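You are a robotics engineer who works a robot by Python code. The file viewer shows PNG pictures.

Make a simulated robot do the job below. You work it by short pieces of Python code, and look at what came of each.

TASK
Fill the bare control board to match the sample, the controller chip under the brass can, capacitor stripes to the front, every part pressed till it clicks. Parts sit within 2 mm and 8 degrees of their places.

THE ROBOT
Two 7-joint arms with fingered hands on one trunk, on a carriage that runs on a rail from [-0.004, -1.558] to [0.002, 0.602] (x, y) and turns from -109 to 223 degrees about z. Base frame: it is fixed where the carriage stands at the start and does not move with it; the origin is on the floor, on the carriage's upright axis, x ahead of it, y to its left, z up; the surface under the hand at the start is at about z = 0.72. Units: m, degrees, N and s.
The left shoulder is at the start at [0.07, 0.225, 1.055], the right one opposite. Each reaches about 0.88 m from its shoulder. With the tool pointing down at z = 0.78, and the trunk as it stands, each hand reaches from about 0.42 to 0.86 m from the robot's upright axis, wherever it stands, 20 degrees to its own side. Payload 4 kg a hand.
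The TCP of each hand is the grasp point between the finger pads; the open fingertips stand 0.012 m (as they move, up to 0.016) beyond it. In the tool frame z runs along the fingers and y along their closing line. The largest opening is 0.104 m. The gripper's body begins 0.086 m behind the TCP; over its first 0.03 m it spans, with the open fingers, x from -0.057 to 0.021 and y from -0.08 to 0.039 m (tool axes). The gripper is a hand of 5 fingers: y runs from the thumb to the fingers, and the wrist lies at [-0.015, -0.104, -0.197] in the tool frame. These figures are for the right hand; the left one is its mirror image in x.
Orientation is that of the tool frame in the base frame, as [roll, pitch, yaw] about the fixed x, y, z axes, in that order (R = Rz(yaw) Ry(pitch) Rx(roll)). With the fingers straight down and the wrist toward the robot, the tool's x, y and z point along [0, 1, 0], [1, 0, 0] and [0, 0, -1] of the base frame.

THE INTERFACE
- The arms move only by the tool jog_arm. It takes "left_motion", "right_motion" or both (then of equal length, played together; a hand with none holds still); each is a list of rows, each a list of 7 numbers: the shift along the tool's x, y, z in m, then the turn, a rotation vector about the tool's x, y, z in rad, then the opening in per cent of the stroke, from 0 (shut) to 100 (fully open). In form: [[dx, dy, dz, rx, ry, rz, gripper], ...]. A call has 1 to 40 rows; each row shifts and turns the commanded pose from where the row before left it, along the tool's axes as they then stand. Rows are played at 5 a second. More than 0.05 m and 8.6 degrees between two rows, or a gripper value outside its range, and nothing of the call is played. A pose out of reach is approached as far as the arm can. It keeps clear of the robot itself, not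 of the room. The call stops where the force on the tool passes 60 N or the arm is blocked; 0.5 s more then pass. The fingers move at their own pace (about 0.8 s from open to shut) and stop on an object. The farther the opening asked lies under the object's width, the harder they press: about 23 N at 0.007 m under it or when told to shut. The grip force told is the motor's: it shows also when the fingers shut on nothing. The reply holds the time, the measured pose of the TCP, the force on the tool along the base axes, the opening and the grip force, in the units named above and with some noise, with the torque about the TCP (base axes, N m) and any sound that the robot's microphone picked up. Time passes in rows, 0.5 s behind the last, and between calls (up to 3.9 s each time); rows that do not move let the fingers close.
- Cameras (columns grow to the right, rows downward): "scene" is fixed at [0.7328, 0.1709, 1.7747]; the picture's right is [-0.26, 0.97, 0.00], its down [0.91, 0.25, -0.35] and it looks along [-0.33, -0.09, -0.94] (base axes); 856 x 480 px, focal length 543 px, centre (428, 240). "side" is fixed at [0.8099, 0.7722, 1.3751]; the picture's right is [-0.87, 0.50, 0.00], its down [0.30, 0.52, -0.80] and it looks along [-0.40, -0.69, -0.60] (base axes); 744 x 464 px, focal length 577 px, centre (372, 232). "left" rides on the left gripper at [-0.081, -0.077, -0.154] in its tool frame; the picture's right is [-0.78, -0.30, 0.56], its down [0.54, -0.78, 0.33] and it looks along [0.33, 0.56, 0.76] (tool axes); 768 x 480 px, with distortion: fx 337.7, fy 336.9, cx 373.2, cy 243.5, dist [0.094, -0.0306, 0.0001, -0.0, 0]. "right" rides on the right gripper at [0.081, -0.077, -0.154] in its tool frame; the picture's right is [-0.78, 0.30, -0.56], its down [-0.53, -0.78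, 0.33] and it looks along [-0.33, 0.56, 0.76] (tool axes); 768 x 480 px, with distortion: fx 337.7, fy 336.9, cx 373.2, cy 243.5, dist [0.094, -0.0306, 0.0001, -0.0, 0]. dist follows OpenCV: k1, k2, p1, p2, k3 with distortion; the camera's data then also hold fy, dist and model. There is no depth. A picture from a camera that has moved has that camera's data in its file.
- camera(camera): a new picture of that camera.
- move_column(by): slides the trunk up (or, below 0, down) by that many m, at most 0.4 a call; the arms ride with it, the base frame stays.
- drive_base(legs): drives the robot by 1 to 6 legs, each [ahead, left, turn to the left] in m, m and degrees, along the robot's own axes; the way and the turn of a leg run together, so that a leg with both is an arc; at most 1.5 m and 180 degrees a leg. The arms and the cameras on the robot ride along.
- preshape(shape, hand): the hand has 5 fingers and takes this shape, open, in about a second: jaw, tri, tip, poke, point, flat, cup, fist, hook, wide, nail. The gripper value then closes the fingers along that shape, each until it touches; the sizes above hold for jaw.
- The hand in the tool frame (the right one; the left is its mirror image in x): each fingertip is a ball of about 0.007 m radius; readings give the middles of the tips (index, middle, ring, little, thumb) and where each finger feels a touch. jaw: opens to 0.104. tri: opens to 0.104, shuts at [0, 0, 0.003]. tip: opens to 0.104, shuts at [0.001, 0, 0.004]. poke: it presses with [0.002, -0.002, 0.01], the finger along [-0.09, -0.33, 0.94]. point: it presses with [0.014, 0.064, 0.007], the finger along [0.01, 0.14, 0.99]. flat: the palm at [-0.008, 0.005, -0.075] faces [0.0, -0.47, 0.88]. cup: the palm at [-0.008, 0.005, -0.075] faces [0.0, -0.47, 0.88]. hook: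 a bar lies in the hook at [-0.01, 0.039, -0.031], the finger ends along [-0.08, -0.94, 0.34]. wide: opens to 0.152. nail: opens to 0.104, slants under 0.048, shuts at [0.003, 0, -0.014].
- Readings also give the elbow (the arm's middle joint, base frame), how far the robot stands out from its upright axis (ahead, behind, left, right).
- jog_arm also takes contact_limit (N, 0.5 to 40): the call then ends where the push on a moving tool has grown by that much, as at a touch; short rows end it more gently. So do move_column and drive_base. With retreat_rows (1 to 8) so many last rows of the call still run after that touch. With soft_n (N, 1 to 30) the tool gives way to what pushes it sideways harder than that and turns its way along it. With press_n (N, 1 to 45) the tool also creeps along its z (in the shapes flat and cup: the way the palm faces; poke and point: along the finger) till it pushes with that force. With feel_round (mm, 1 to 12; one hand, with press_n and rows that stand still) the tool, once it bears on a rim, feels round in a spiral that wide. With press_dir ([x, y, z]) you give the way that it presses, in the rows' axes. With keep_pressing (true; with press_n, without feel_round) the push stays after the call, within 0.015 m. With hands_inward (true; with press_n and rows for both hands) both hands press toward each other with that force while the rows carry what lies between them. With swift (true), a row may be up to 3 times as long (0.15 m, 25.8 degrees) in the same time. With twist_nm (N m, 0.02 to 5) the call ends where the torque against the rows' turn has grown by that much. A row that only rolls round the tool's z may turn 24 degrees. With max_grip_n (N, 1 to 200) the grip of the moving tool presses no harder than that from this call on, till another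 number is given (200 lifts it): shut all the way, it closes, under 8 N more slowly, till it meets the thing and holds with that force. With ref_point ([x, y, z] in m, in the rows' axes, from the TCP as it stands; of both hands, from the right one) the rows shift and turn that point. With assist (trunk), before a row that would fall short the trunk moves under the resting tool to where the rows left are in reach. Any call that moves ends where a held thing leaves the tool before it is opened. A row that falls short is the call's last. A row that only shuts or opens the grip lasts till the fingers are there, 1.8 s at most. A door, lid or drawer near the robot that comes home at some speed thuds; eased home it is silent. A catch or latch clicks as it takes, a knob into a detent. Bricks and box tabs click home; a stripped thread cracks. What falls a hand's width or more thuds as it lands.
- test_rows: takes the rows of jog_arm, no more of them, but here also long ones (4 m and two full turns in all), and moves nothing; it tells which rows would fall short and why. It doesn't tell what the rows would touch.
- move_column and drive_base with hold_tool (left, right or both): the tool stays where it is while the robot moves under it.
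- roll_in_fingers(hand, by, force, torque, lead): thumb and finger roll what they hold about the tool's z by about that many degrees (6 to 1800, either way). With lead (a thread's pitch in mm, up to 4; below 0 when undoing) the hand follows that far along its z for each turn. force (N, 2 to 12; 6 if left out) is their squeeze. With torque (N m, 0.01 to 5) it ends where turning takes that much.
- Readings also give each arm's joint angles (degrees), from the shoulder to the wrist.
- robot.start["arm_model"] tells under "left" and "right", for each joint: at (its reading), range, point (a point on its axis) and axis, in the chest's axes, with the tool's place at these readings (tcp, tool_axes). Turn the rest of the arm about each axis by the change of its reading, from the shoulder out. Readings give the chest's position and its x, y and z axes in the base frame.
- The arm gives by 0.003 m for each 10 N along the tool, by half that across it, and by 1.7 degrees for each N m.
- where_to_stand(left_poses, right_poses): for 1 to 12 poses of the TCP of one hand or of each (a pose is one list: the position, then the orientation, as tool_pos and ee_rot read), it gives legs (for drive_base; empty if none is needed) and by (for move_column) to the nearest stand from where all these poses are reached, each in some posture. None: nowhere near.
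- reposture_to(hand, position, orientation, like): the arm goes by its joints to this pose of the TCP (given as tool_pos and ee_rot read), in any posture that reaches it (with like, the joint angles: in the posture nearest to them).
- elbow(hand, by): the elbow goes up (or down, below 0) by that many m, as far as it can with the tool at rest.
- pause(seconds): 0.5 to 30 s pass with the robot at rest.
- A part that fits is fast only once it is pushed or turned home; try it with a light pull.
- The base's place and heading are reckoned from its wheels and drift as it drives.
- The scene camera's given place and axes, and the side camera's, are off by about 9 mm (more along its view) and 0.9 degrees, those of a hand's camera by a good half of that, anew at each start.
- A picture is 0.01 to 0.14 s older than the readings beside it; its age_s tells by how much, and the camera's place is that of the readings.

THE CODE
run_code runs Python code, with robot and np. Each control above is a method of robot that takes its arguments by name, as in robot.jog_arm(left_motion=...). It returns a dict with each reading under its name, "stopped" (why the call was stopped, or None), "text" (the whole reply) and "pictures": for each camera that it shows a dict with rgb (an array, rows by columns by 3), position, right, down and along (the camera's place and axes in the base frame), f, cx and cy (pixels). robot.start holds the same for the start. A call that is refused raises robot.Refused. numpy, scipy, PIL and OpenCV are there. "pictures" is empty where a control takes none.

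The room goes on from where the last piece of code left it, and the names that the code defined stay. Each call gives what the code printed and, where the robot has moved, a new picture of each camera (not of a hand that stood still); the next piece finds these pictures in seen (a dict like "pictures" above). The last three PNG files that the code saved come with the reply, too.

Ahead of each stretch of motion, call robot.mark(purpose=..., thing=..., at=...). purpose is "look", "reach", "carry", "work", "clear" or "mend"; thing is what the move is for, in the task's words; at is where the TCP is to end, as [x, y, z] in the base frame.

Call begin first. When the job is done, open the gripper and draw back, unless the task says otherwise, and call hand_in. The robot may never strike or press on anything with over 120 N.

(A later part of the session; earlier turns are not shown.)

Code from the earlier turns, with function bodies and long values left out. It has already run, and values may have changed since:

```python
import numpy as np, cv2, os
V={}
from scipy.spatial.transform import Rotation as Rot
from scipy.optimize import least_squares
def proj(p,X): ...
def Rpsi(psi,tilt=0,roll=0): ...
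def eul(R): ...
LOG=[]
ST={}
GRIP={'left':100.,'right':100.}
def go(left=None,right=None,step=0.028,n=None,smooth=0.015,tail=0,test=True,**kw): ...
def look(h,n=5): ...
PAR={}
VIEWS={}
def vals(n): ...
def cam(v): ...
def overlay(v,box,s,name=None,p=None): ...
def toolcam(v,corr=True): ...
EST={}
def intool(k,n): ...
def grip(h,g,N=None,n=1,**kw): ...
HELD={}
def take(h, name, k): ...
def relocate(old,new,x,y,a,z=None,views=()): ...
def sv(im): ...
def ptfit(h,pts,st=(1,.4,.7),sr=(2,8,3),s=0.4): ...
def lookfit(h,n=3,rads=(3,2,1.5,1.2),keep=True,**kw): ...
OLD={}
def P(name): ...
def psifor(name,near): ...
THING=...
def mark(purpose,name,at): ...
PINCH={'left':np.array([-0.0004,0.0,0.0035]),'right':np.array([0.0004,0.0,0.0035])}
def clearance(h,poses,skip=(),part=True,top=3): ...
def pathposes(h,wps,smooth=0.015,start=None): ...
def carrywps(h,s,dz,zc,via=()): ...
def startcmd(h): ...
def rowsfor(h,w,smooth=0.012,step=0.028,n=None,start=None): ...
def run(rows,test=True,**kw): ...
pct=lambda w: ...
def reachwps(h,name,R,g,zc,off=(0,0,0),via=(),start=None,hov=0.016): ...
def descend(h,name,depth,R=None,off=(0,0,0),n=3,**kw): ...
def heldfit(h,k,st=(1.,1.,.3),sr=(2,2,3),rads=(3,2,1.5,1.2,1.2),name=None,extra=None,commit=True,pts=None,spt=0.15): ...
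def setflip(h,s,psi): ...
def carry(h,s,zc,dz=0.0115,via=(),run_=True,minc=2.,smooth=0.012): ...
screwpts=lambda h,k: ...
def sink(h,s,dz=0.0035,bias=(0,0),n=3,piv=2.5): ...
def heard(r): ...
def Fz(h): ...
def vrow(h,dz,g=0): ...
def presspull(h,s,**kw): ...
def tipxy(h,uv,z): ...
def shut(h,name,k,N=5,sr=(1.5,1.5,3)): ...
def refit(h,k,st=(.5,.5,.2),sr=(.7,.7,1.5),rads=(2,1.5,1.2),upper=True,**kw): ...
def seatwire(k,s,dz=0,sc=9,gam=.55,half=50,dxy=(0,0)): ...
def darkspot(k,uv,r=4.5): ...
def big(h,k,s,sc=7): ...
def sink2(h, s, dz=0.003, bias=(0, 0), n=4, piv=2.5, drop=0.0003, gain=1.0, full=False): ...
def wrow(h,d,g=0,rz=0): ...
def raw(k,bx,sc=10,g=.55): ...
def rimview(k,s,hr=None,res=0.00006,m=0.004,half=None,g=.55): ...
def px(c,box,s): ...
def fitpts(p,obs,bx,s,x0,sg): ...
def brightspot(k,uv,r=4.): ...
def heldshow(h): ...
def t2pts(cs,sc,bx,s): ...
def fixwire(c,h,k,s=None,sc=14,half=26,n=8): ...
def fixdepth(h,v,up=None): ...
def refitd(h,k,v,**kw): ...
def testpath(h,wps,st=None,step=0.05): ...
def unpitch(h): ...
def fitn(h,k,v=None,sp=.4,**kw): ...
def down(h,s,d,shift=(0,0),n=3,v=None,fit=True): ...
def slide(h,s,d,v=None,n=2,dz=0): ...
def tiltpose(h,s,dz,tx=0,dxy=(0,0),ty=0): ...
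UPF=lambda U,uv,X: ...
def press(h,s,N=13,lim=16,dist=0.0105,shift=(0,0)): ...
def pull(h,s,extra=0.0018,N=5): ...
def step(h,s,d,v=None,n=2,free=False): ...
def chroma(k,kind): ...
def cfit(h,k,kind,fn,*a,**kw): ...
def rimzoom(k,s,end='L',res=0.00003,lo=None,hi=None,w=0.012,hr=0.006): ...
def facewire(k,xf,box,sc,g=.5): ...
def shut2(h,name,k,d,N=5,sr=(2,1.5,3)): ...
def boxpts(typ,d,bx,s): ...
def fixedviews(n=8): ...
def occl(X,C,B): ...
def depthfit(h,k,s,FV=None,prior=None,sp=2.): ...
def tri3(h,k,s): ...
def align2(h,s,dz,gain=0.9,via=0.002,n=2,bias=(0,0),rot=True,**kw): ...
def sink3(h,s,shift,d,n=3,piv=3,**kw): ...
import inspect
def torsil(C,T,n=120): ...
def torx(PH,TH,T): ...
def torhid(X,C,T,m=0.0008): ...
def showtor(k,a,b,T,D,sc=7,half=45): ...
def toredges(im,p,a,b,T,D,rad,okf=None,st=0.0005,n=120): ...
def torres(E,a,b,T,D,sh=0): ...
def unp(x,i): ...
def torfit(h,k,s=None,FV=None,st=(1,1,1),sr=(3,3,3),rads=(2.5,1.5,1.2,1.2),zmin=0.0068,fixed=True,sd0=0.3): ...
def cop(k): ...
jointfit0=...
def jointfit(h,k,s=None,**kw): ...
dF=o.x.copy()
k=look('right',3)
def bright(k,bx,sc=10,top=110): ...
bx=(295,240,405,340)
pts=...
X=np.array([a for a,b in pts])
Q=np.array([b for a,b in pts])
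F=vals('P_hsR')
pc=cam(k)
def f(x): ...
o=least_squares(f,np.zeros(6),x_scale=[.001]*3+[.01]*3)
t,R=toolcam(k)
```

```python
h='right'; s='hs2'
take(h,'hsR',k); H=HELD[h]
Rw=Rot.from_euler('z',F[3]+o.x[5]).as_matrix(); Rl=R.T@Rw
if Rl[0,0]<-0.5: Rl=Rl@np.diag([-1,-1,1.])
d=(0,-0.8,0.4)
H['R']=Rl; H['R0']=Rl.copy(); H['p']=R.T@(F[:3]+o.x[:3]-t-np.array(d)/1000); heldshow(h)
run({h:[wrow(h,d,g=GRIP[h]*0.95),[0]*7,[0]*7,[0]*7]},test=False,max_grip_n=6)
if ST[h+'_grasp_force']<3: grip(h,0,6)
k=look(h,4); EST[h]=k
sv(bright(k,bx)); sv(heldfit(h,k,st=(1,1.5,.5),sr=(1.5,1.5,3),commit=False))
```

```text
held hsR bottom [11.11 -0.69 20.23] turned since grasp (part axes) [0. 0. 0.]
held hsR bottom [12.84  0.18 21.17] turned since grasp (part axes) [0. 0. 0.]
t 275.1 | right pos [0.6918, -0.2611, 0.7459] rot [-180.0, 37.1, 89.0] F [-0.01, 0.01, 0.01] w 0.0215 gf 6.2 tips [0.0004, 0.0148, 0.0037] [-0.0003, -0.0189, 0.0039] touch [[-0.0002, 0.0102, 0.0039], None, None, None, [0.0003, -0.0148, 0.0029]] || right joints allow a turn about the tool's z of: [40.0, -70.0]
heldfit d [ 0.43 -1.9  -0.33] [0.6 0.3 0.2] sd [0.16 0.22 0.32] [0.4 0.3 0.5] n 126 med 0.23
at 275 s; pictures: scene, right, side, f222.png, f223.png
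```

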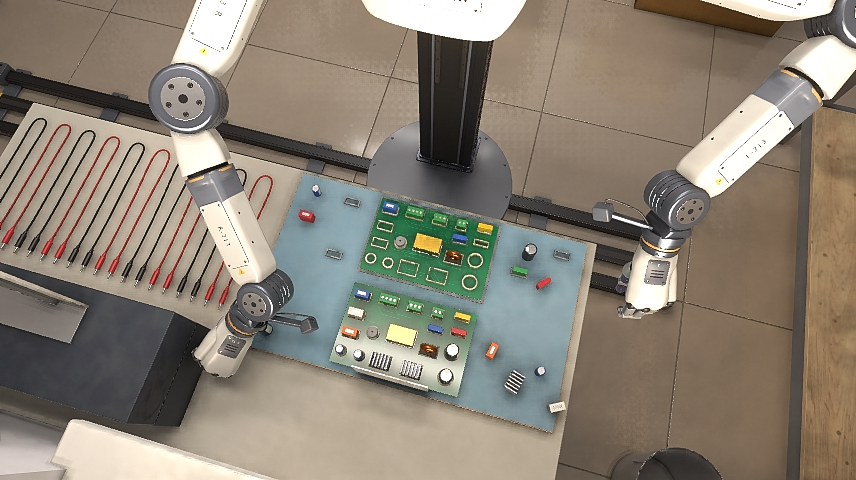

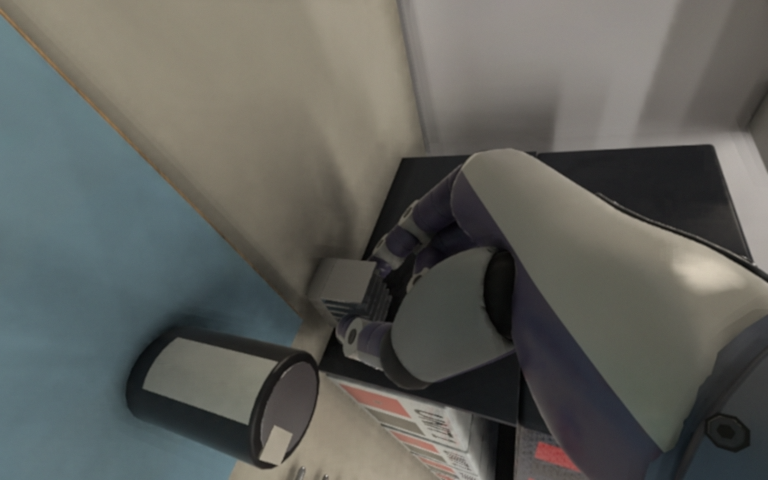

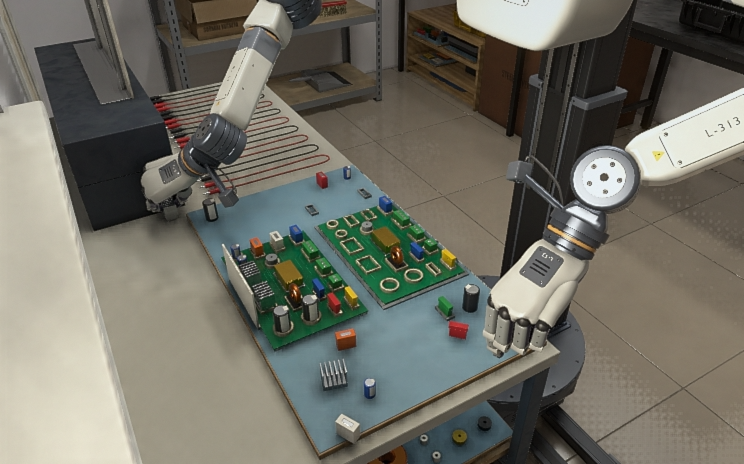

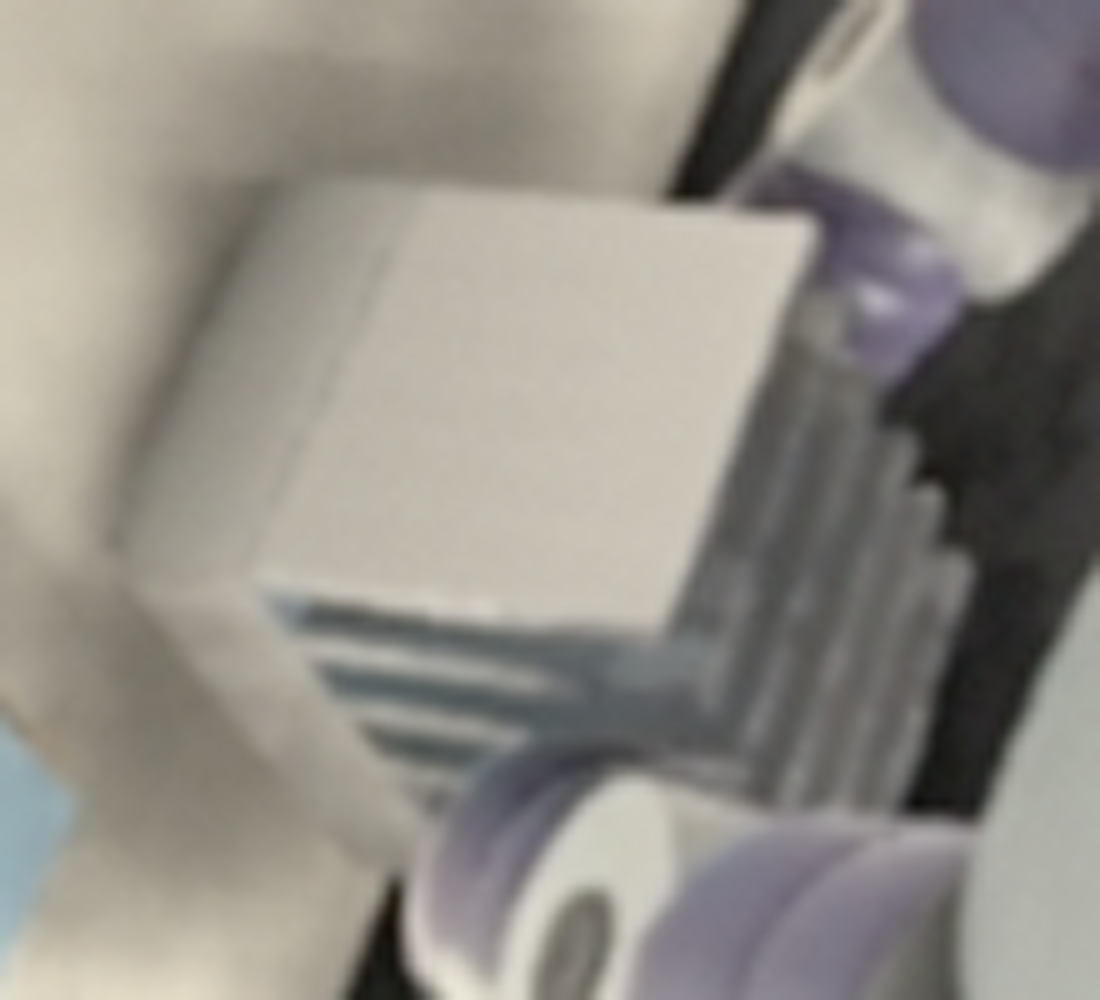

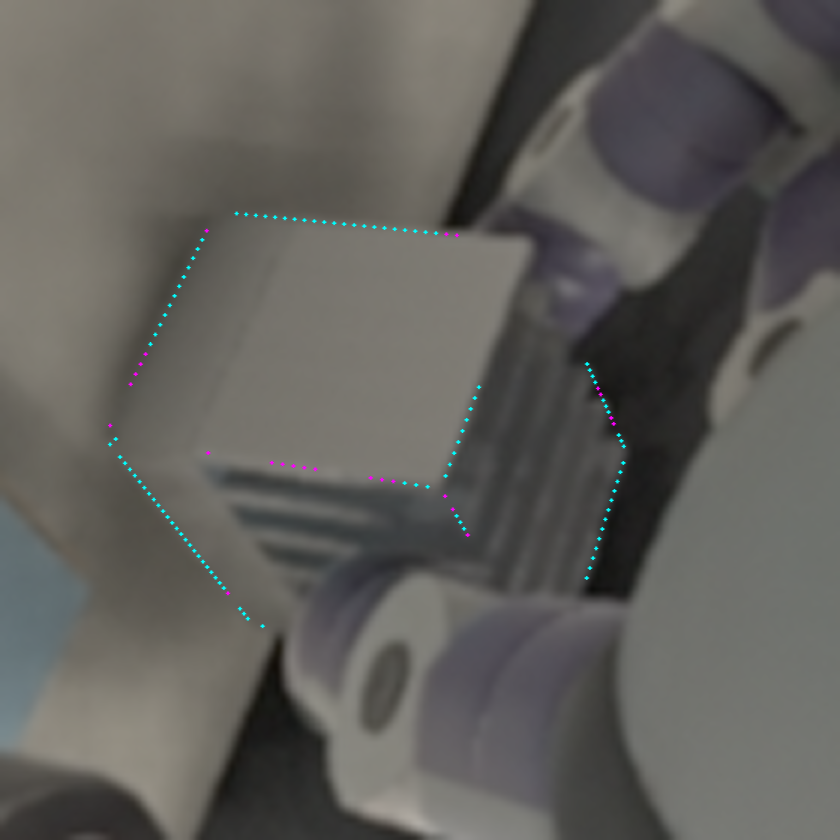

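```python
src=inspect.getsource(jointfit0).replace('def jointfit(','def jointfit1(').replace("sd0=0.3):","sd0=0.3,extra=None):").replace("ok&=Xw[:,2]>PAR['z.board']+zmin","ok&=Xw[:,2]>PAR['z.board']+zmin\n                if extra: ok&=extra(U,cn,C)")
exec(src)
def HSX(U,cn,C):
    ok=~((U[:,2]>0.98)&(np.abs(U[:,0])<0.98))
    if cn=='h': ok&=~((U[:,0]*np.sign(C[0])>0.98)&(U[:,1]*np.sign(C[1])>0.98)&(U[:,2]>0.02))
    return ok
def jointfit(h,k,s=None,**kw):
    if HELD[h]['typ']=='hs': kw.setdefault('extra',HSX)
    return jointfit1(h,k,s,**kw)
pts=boxpts('hs',{(1,-1,0):(283,178),(1,1,0):(115,555),(1,-1,1):(817,217),(1,1,1):(660,615),(-1,-1,1):(975,557)},bx,10)
print(H['R'].round(2))
ptfit(h,pts,st=(1,2,.5),sr=(1.5,1.5,3))
setflip(h,s,0)
w=carrywps(h,s,0.012,0.818); w[0]=(w[0][0]+[0,0.004,0],)+w[0][1:]; c=clearance(h,pathposes(h,w,0.015),top=5); print(testpath(h,w))
```

```text
[[ 0.8  0.  -0.6]
 [-0.  -1.  -0. ]
 [-0.6  0.  -0.8]]
res [ 0.4 -0.1 -0.5 -0.2 -0.7 -0.5  0.6  0.5  0.3  0.2] [ 0.03 -0.93  0.43]
held hsR bottom [12.62 -1.29 21.78] turned since grasp (part axes) [ 1.4  0.8 -0.2]
flip 0 psi at socket -0.9
clearance right [(3.8, 'instr', (0, 27)), (12.1, 'P_lcapR', (13, 35)), (18.2, 'mat', (50, 27)), (19.5, 'B_can', (50, 6)), (23.6, 'S_bluer', (33, 34))]
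every row is in reach
right fingertips at the last pose, as now bent (base frame): [[0.45, 0.04, 0.776], [0.43, 0.069, 0.829], [0.428, 0.059, 0.844], [0.427, 0.053, 0.855], [0.416, 0.04, 0.776]]
None
at 275 s; pictures: scene, side
```

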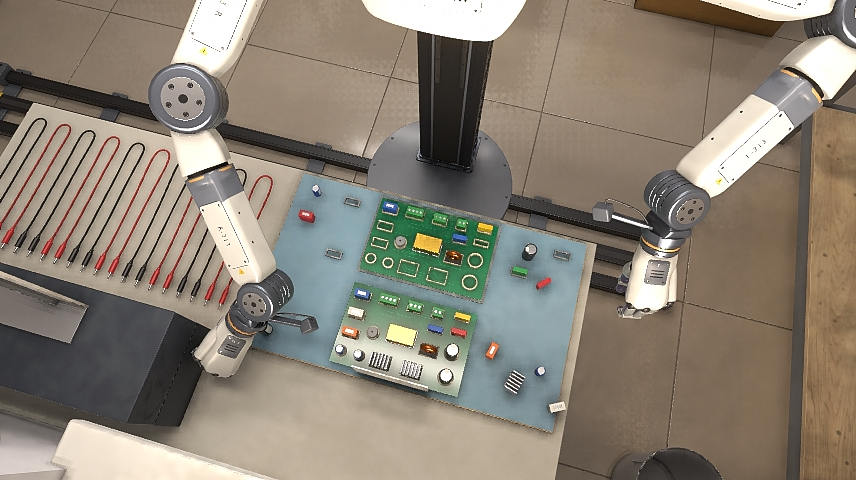

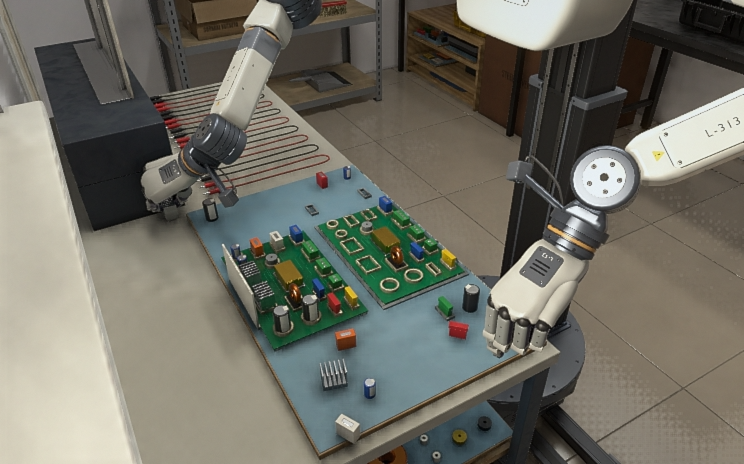

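```python
EST.pop(h,None)
w=carrywps(h,s,0.012,0.82); w[0]=(w[0][0]+[0,0.004,0.002],)+w[0][1:]
mark('carry','hsR',w[-1][0]); r=go(right=w,smooth=0.015,tail=2)
if not r['stopped']:
    k=lookfit(h); jointfit(h,k,s,st=(1,1,1),sr=(3,3,3),rads=(3,2.5,1.5,1.2,1.2)); sv(tri3(h,k,s)); sv(bright(k,bx,top=200))
```

```text
t 277.8 | right pos [0.5597, -0.1029, 0.8169] rot [179.1, 36.3, 89.0] F [0.3, -0.2, 0.1] w 0.0078 gf 0.0 tips [0.0007, 0.01, 0.0036] [0.0005, -0.0141, 0.0031] touch None || right joints allow a turn about the tool's z of: [80.0, -140.0] || stopped in row 11 (right hand): the held thing left the tool; the commanded pose is now the measured one
STOPPED stopped in row 11 (right hand): the held thing left the tool; the commanded pose is now the measured one
at 278 s; pictures: scene, right, side
```

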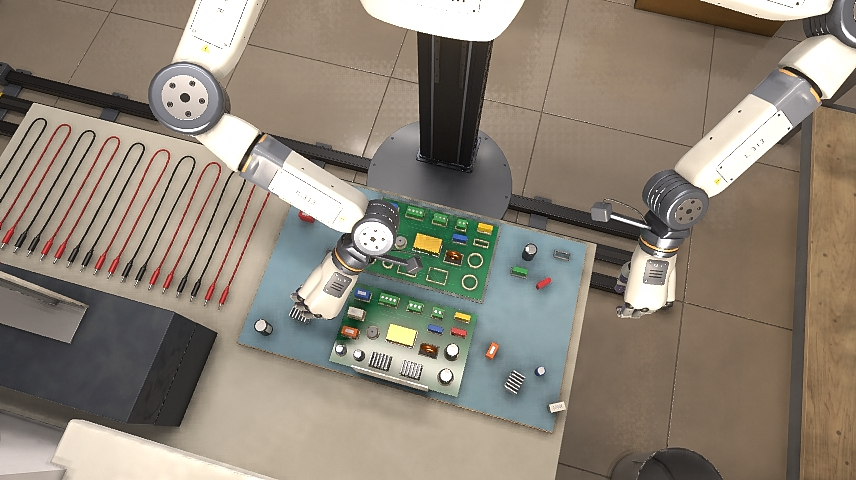

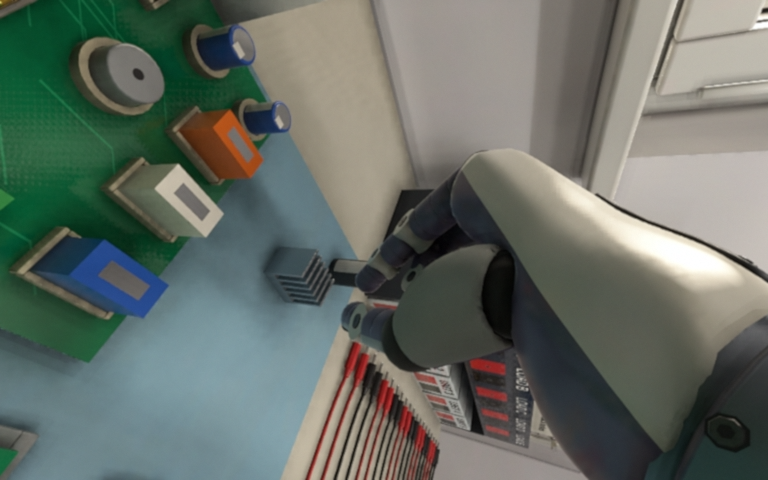

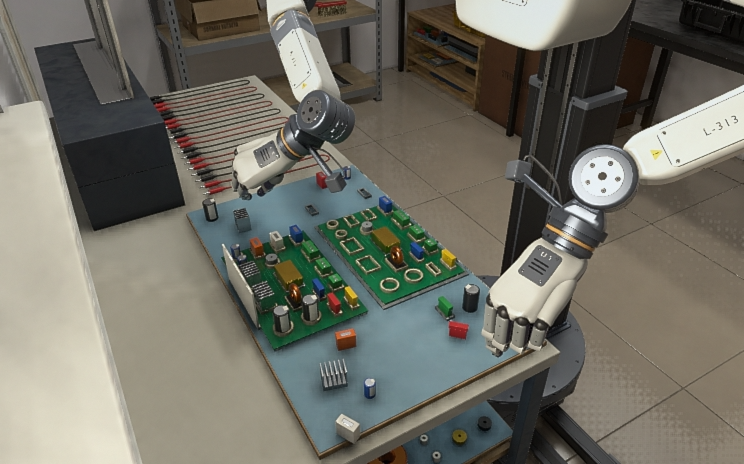

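```python
HELD.pop('right',None)
k=lookfit('right',keep=False)
bx=(250,230,380,320); sv(bright(k,bx,sc=10,top=200))
print(r['text'][:1500])
```

```text
right81 tcp [ 560.1 -104.3  817.6] eul [179.21  36.26  89.09] | corr [ 0.9 -1.4  0.2] reading-true [-0.4  1.4 -0.7] n 523 med 0.26
t: 277.8
left_tool_pos: [0.4222, 0.428, 0.8488]
left_ee_rot: [-179.8, 0.4, 99.5]
left_ft_force: [0.1, -0.5, -0.1]
left_ft_torque: [0.01, 0.01, -0.01]
left_gripper_width: 0.0205
left_grasp_force: 0.0
left_shape: tip
left_fingertips: [[-0.0005, 0.0186, 0.0039], [0.0086, -0.0034, -0.0473], [0.0253, -0.0071, -0.0545], [0.0358, -0.0079, -0.0615], [0.0007, -0.0186, 0.0045]]
left_joint angles: [-23.8, 89.5, -13.5, 118.6, 27.0, -37.4, 73.9]
left_elbow: [0.0871, 0.5673, 1.2187]
right_tool_pos: [0.5597, -0.1029, 0.8169]
right_ee_rot: [179.1, 36.3, 89.0]
right_ft_force: [0.3, -0.2, 0.1]
right_ft_torque: [0.05, 0.02, 0.02]
right_gripper_width: 0.0078
right_grasp_force: 0.0
right_shape: tip
right_fingertips: [[0.0007, 0.01, 0.0036], [-0.0095, -0.0038, -0.0475], [-0.0249, -0.0072, -0.0553], [-0.0359, -0.0081, -0.0614], [0.0005, -0.0141, 0.0031]]
right_joint angles: [71.3, 12.2, -109.8, 85.5, 29.2, -94.6, 76.3]
right_elbow: [0.3873, -0.2782, 1.1226]
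right joints allow a turn about the tool's z of: [80.0, -140.0]
trunk travel left (down, up): [-0.73, 0.21]
robot x, y, heading: [0.0028, 0.0016, -0.2]
stands out: [0.601, 0.228, 0.822, 1.779]
chest position: [0.0009, -0.003, 1.2341]
chest axes: [[1.0, 0.0, -0.0008], [0.0, 1.0, 0.0023], [0.0008, -0.0023, 1.0]]
stopped in row 11 (right hand): the held thing left the tool; the commanded pose is now the measured one
at 278 s; pictures: f224.png
```

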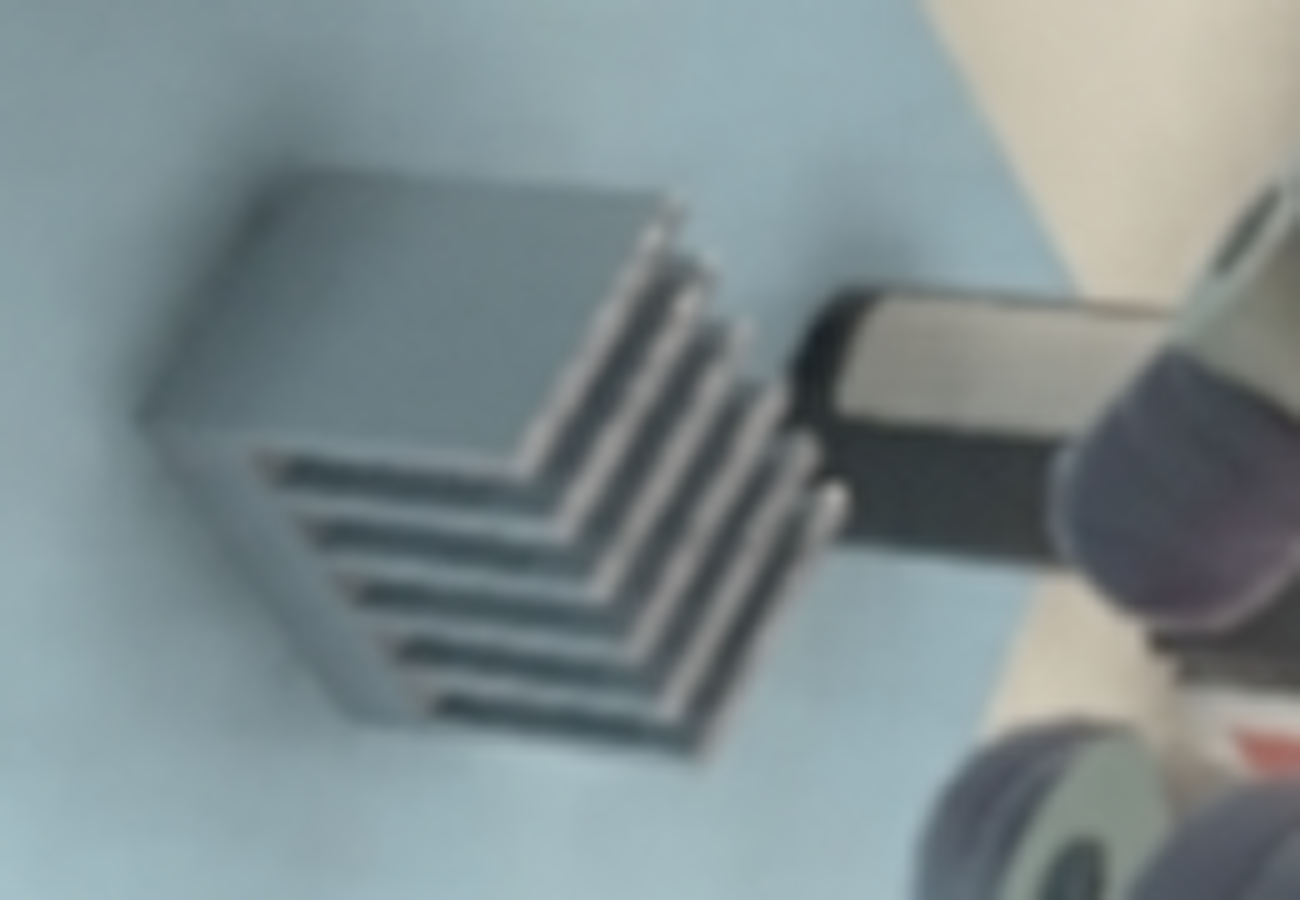

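```python
def locate(k,typ,d,bx,sc,x0,z):
    pts=boxpts(typ,d,bx,sc); X=np.array([a for a,b in pts]); Q=np.array([b for a,b in pts]); pc=cam(k)
    f=lambda x:(proj(pc,X@Rot.from_euler('z',x[2]).as_matrix().T+[x[0],x[1],z])-Q).ravel()
    o=least_squares(f,[x0[0],x0[1],np.radians(x0[2])],x_scale=[.001,.001,.01]); print(np.round(o.x[:2]*1000,1),np.degrees(o.x[2]),np.round(o.fun,1)); return o.x
x=locate(k,'hs',{(1,-1,0):(285,172),(1,1,0):(135,420),(1,-1,1):(670,192),(1,1,1):(518,450),(-1,-1,1):(848,492),(-1,1,1):(712,758),(-1,1,0):(350,715)},bx,10,(0.59,-0.13,88),PAR['z.mat'])
relocate('hsR','hsR2',x[0],x[1],np.degrees(x[2]),z='z.mat'); THING['hsR2']='heat sink'
sv(overlay(k,(240,200,430,390),5) if k in VIEWS else raw(k,(240,200,430,390),5))
print(type(LOG),len(LOG),type(LOG[-1]))
```

```text
[ 582.1 -131.7] 85.3118457833156 [ 1.5 -1.3 -1.2  0.1  0.4 -0.7 -0.4  1.3 -0.1  0.2  0.2  0.6  0.  -0.4]
<class 'list'> 139 <class 'dict'>
at 278 s; pictures: f225.png
```

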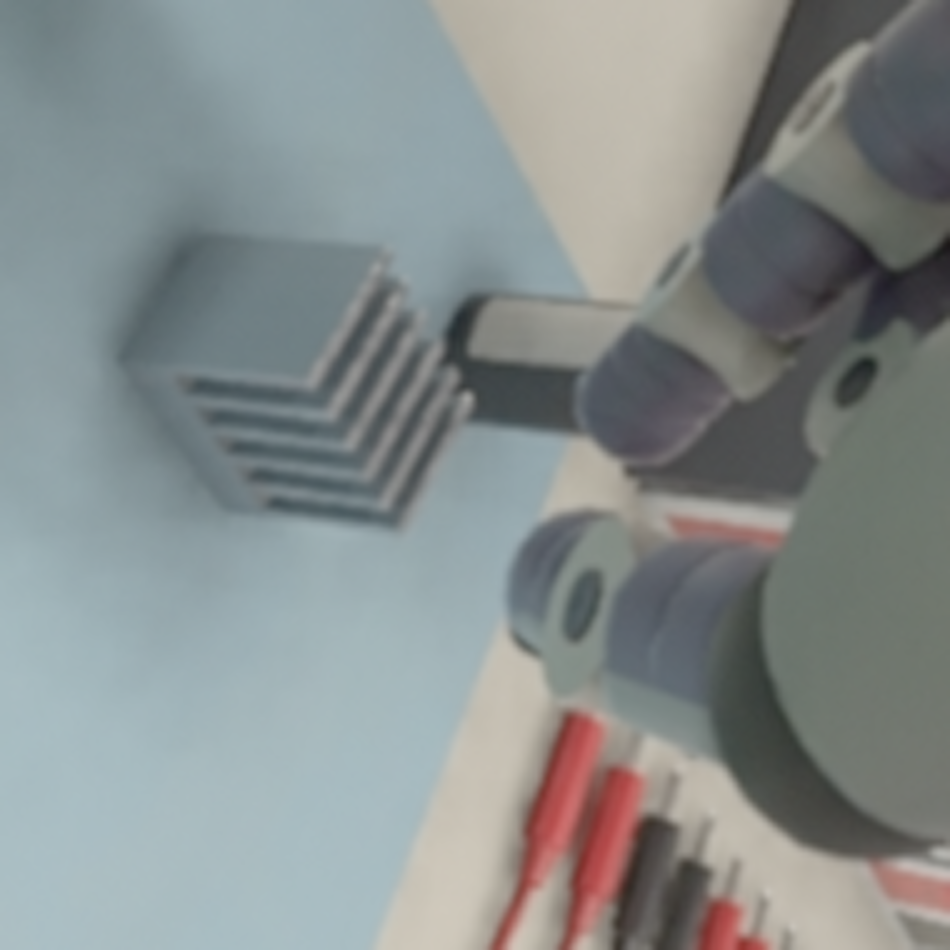

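```python
mark0=globals().get('mark0',mark)
MEND=[False]
def mark(purpose,name,at): return mark0('mend' if MEND[0] and purpose in('reach',) else purpose,name,at)
MEND[0]=True
R=Rpsi(psifor('hsR2',0)); xy,zb,zt,a,typ=P('hsR2')
st=startcmd(h); hv=np.r_[xy,zt+0.014]
w=[(np.r_[hv[:2]*0.8+st[0][:2]*0.2,0.80],Rpsi(psifor('hsR2',0),0,-6),pct(0.036)),(hv,R,pct(0.036))]
c=clearance(h,pathposes(h,w,0.012,st),top=4)
rows=rowsfor(h,w,0.012,start=st); print(len(rows))
if c>3:
    mark('reach','hsR2',hv); run({h:rows+[[0]*6+[pct(0.036)]]},max_grip_n=10)
    k=lookfit(h); print(intool(k,'P_hsR2')); sv(overlay(k,(262,200,452,390),5))
```

```text
clearance right [(9.3, 'P_hsR2', (50, 0)), (33.2, 'mat', (50, 6)), (40.5, 'P_lcapR', (50, 14)), (67.7, 'S_orange', (0, 2))]
7
t 279.8 | right pos [0.5795, -0.1347, 0.7784] rot [-179.7, 0.3, 85.4] F [0.8, 0.2, 0.2] w 0.0342 gf 0.0 tips [0.0002, 0.0248, 0.0037] [-0.001, -0.0255, 0.0031] touch None || right joints allow a turn about the tool's z of: [140.0, -50.0]
right82 tcp [ 580.3 -132.8  778. ] eul [-179.83    0.25   85.45] | corr [-0.3  0.7 -0.1] reading-true [-0.8 -1.9  0.4] n 541 med 0.33
(array([ 1. ,  1.3, 13.3]), np.float64(-2.2))
at 280 s; pictures: scene, right, side, f226.png
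```

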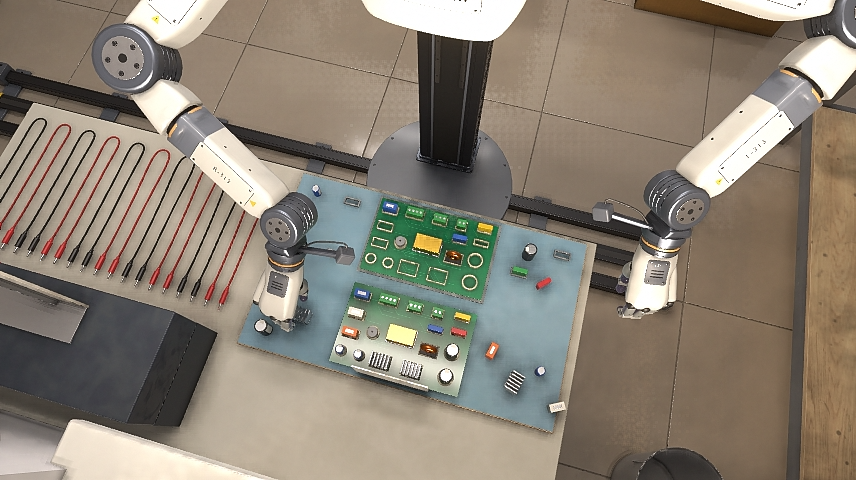

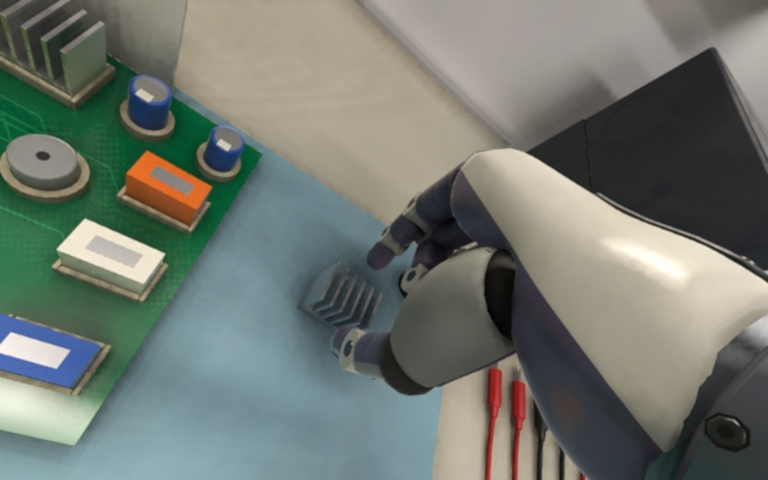

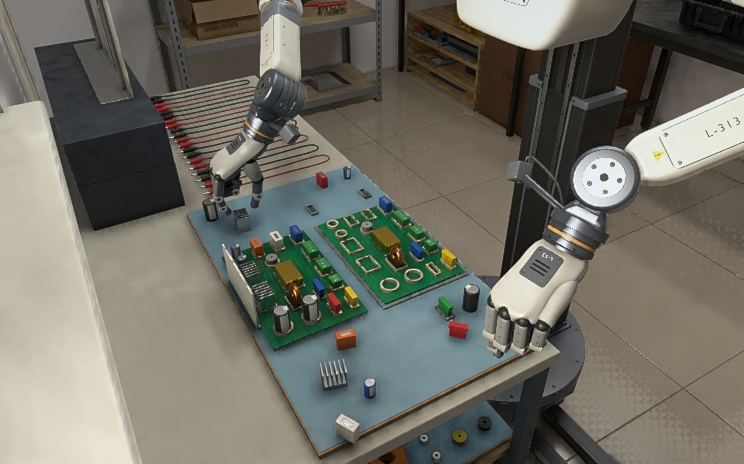

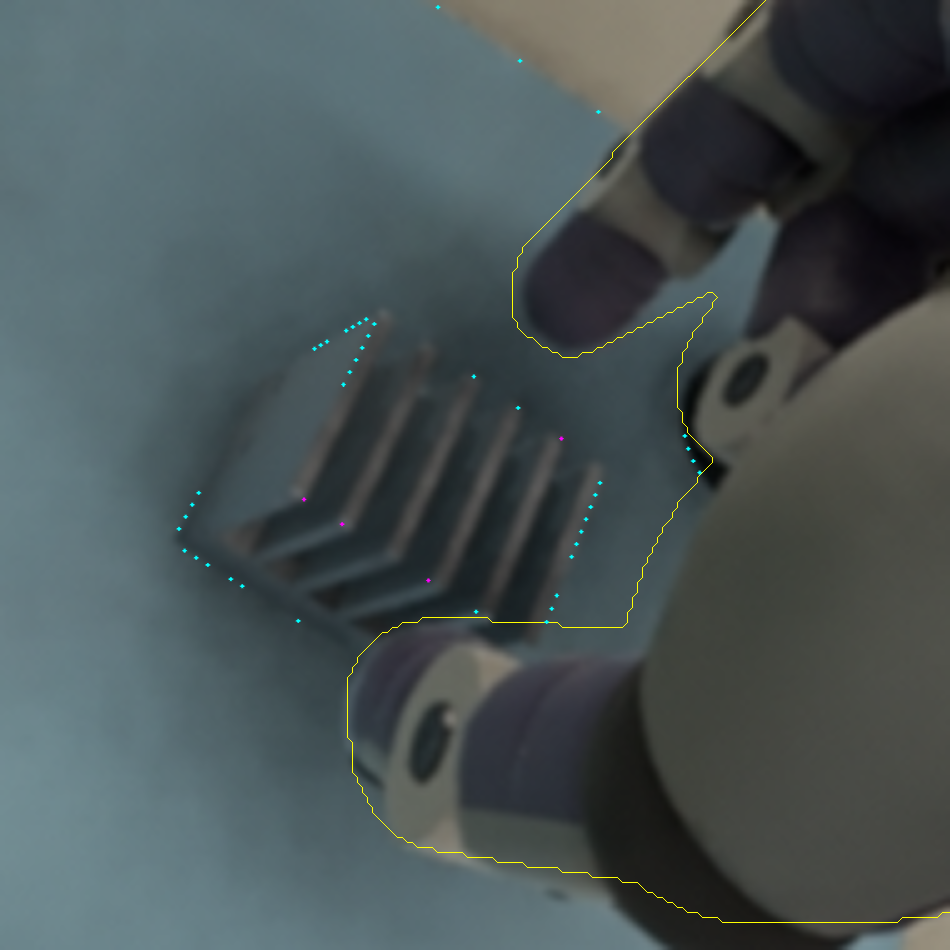

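```python
def finpts():
    L,W,Hh=0.034,0.024,0.0312; th=0.0018; xs=np.linspace(-L/2+th/2,L/2-th/2,6); X=[]
    for x_ in xs:
        X+=[[x_,y_,Hh] for y_ in np.linspace(-W/2,W/2,13)]
    for a_ in(-1,1):
        for b_ in(-1,1): X+=[[a_*L/2,b_*W/2,z_] for z_ in np.linspace(0,Hh,9)]
    X+=[[x_,b_*W/2,0] for x_ in np.linspace(-L/2,L/2,12) for b_ in(-1,1)]+[[a_*L/2,y_,0] for y_ in np.linspace(-W/2,W/2,9) for a_ in(-1,1)]
    return np.array(X)
def showhs(k,a,b,bx,sc=9,top=130):
    o=bright(k,bx,sc,top); uv=proj(cam(k),finpts()@b.T+a)
    for u in uv: cv2.circle(o,tuple(np.round(((u-bx[:2]+.5)*sc-.5)*16).astype(int)),20,(0,255,255),-1,cv2.LINE_AA,4)
    return o
F=vals('P_hsR2'); bx=(290,250,390,340); sv(np.hstack([bright(k,bx,9,130),showhs(k,F[:3],Rot.from_euler('z',F[3]).as_matrix(),bx)])); print(P('hsR2'))
```

```text
(array([ 0.58162571, -0.13195637]), np.float64(0.7333436152867733), np.float64(0.7647122559401631), np.float64(83.22136771025373), 'hs')
at 280 s; pictures: f227.png
```

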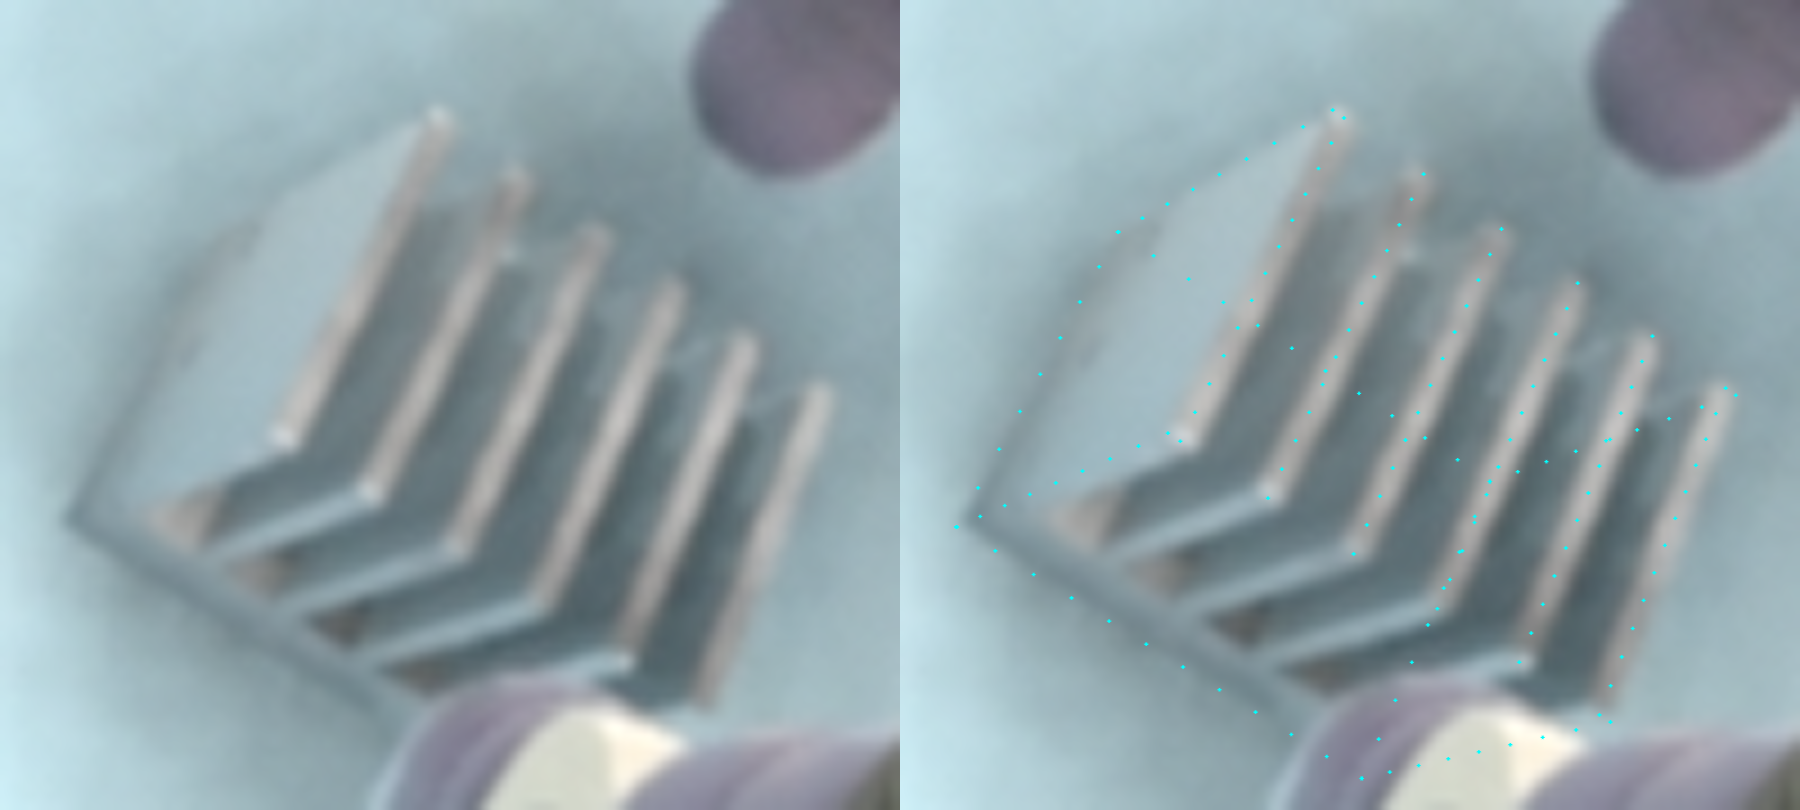

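```python
descend(h,'hsR2',0.013,contact_limit=2.5)
k=lookfit(h); print(intool(k,'P_hsR2')); F=vals('P_hsR2'); bx=(305,240,405,340)
sv(np.hstack([bright(k,bx,9,130),showhs(k,F[:3],Rot.from_euler('z',F[3]).as_matrix(),bx)]))
```

```text
clearance right [(9.7, 'mat', (50, 6)), (23.3, 'P_lcapR', (50, 14)), (74.6, 'S_white', (50, 8))]
t 281.1 | right pos [0.5823, -0.1327, 0.7561] rot [179.8, 0.0, 83.2] F [0.7, 0.2, 0.8] w 0.0342 gf 0.0 tips [0.0002, 0.0248, 0.0037] [-0.001, -0.0255, 0.0031] touch None || right joints allow a turn about the tool's z of: [120.0, -60.0]
right83 tcp [ 582.7 -131.3  755.8] eul [ 1.798e+02 -3.000e-02  8.318e+01] | corr [ 0.4  0.7 -1.4] reading-true [-0.4 -1.4  0.3] n 543 med 0.3
(array([-0.8, -1. , -9. ]), np.float64(-0.2))
at 281 s; pictures: scene, right, side, f228.png
```

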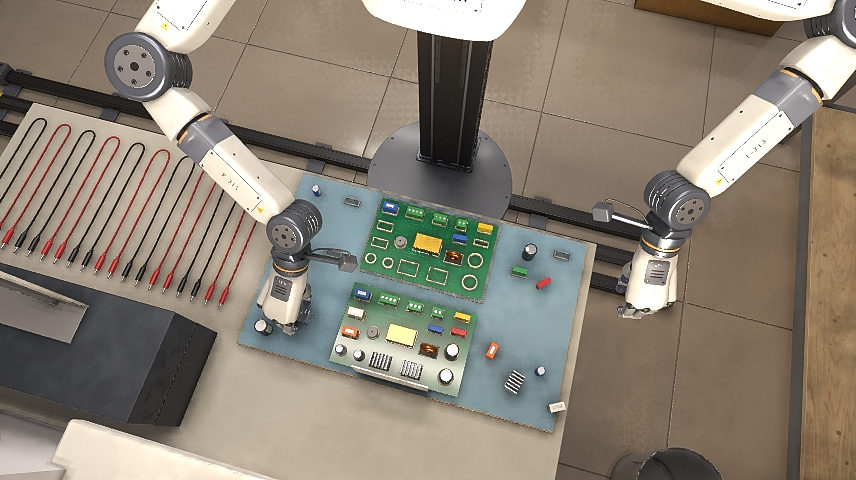

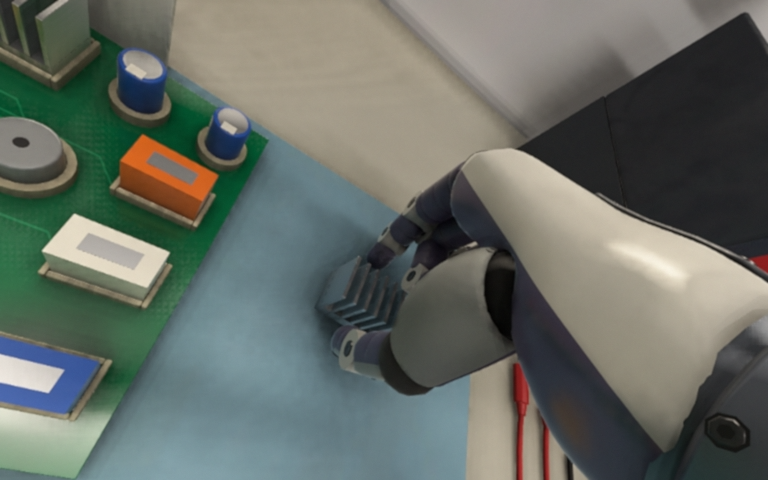

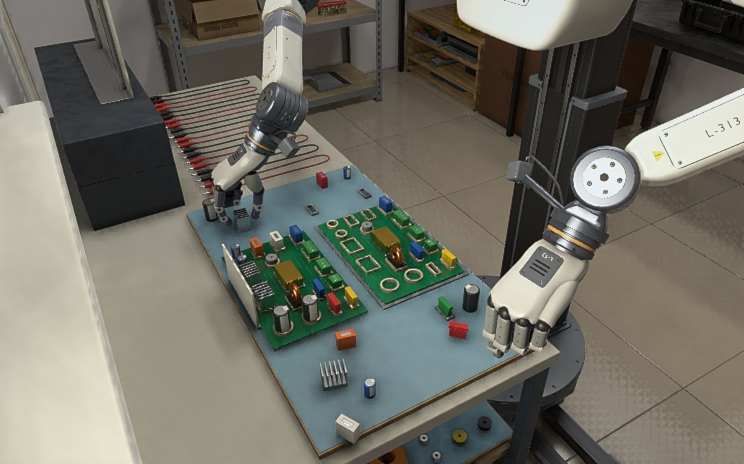

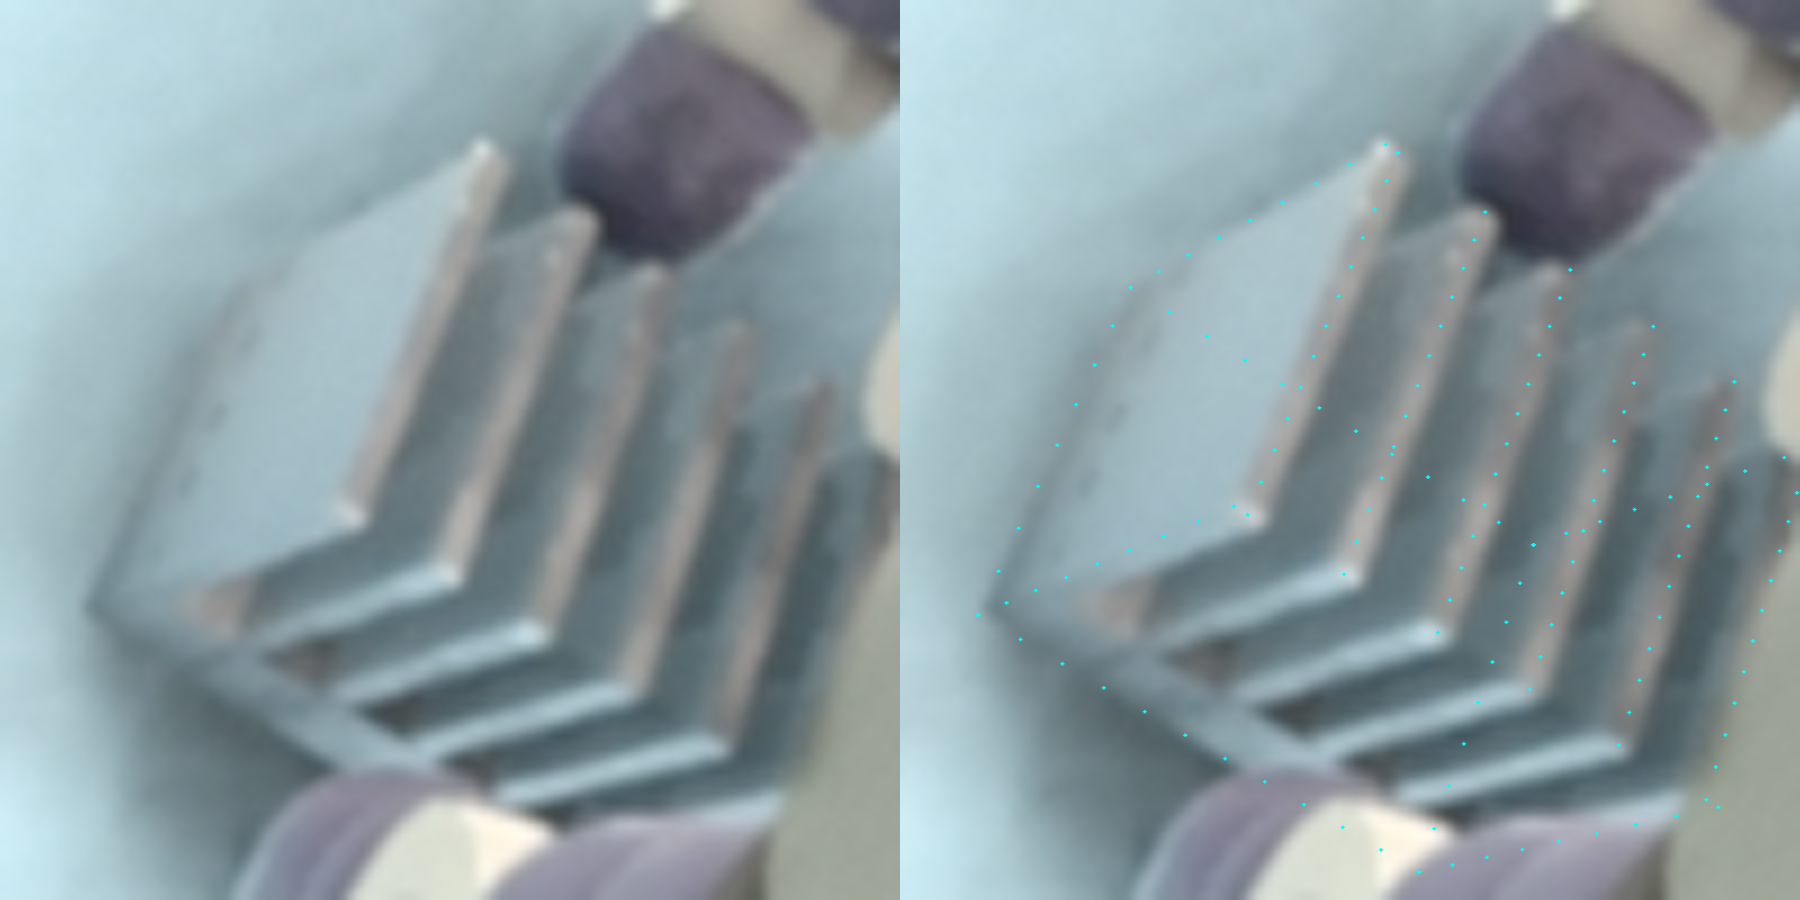

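```python
take(h,'hsR2',k); H=HELD[h]; grip(h,0,10,n=2); k=lookfit(h,keep=False); kg=k
t,R=toolcam(k); sv(np.hstack([bright(k,bx,9,130),showhs(k,t+R@H['p'],R@H['R'],bx)]))
```

```text
held hsR2 bottom [-0.83 -1.09 22.39] turned since grasp (part axes) [0. 0. 0.]
t 282.8 | right pos [0.5821, -0.1329, 0.7563] rot [179.8, 0.0, 83.2] F [0.12, -0.13, 0.19] w 0.013 gf 8.8 tips [0.0017, 0.0104, 0.0032] [0.0011, -0.0116, 0.0019] touch [[0.001, 0.0119, 0.0036], None, None, None, [0.0007, -0.0119, 0.002]] || right joints allow a turn about the tool's z of: [120.0, -60.0]
right84 tcp [ 582.5 -131.6  755.8] eul [ 1.7979e+02 -4.0000e-02  8.3170e+01] | corr [ 0.3  0.7 -1.6] reading-true [-0.4 -1.3  0.5] n 492 med 0.31
at 283 s; pictures: scene, right, side, f229.png
```

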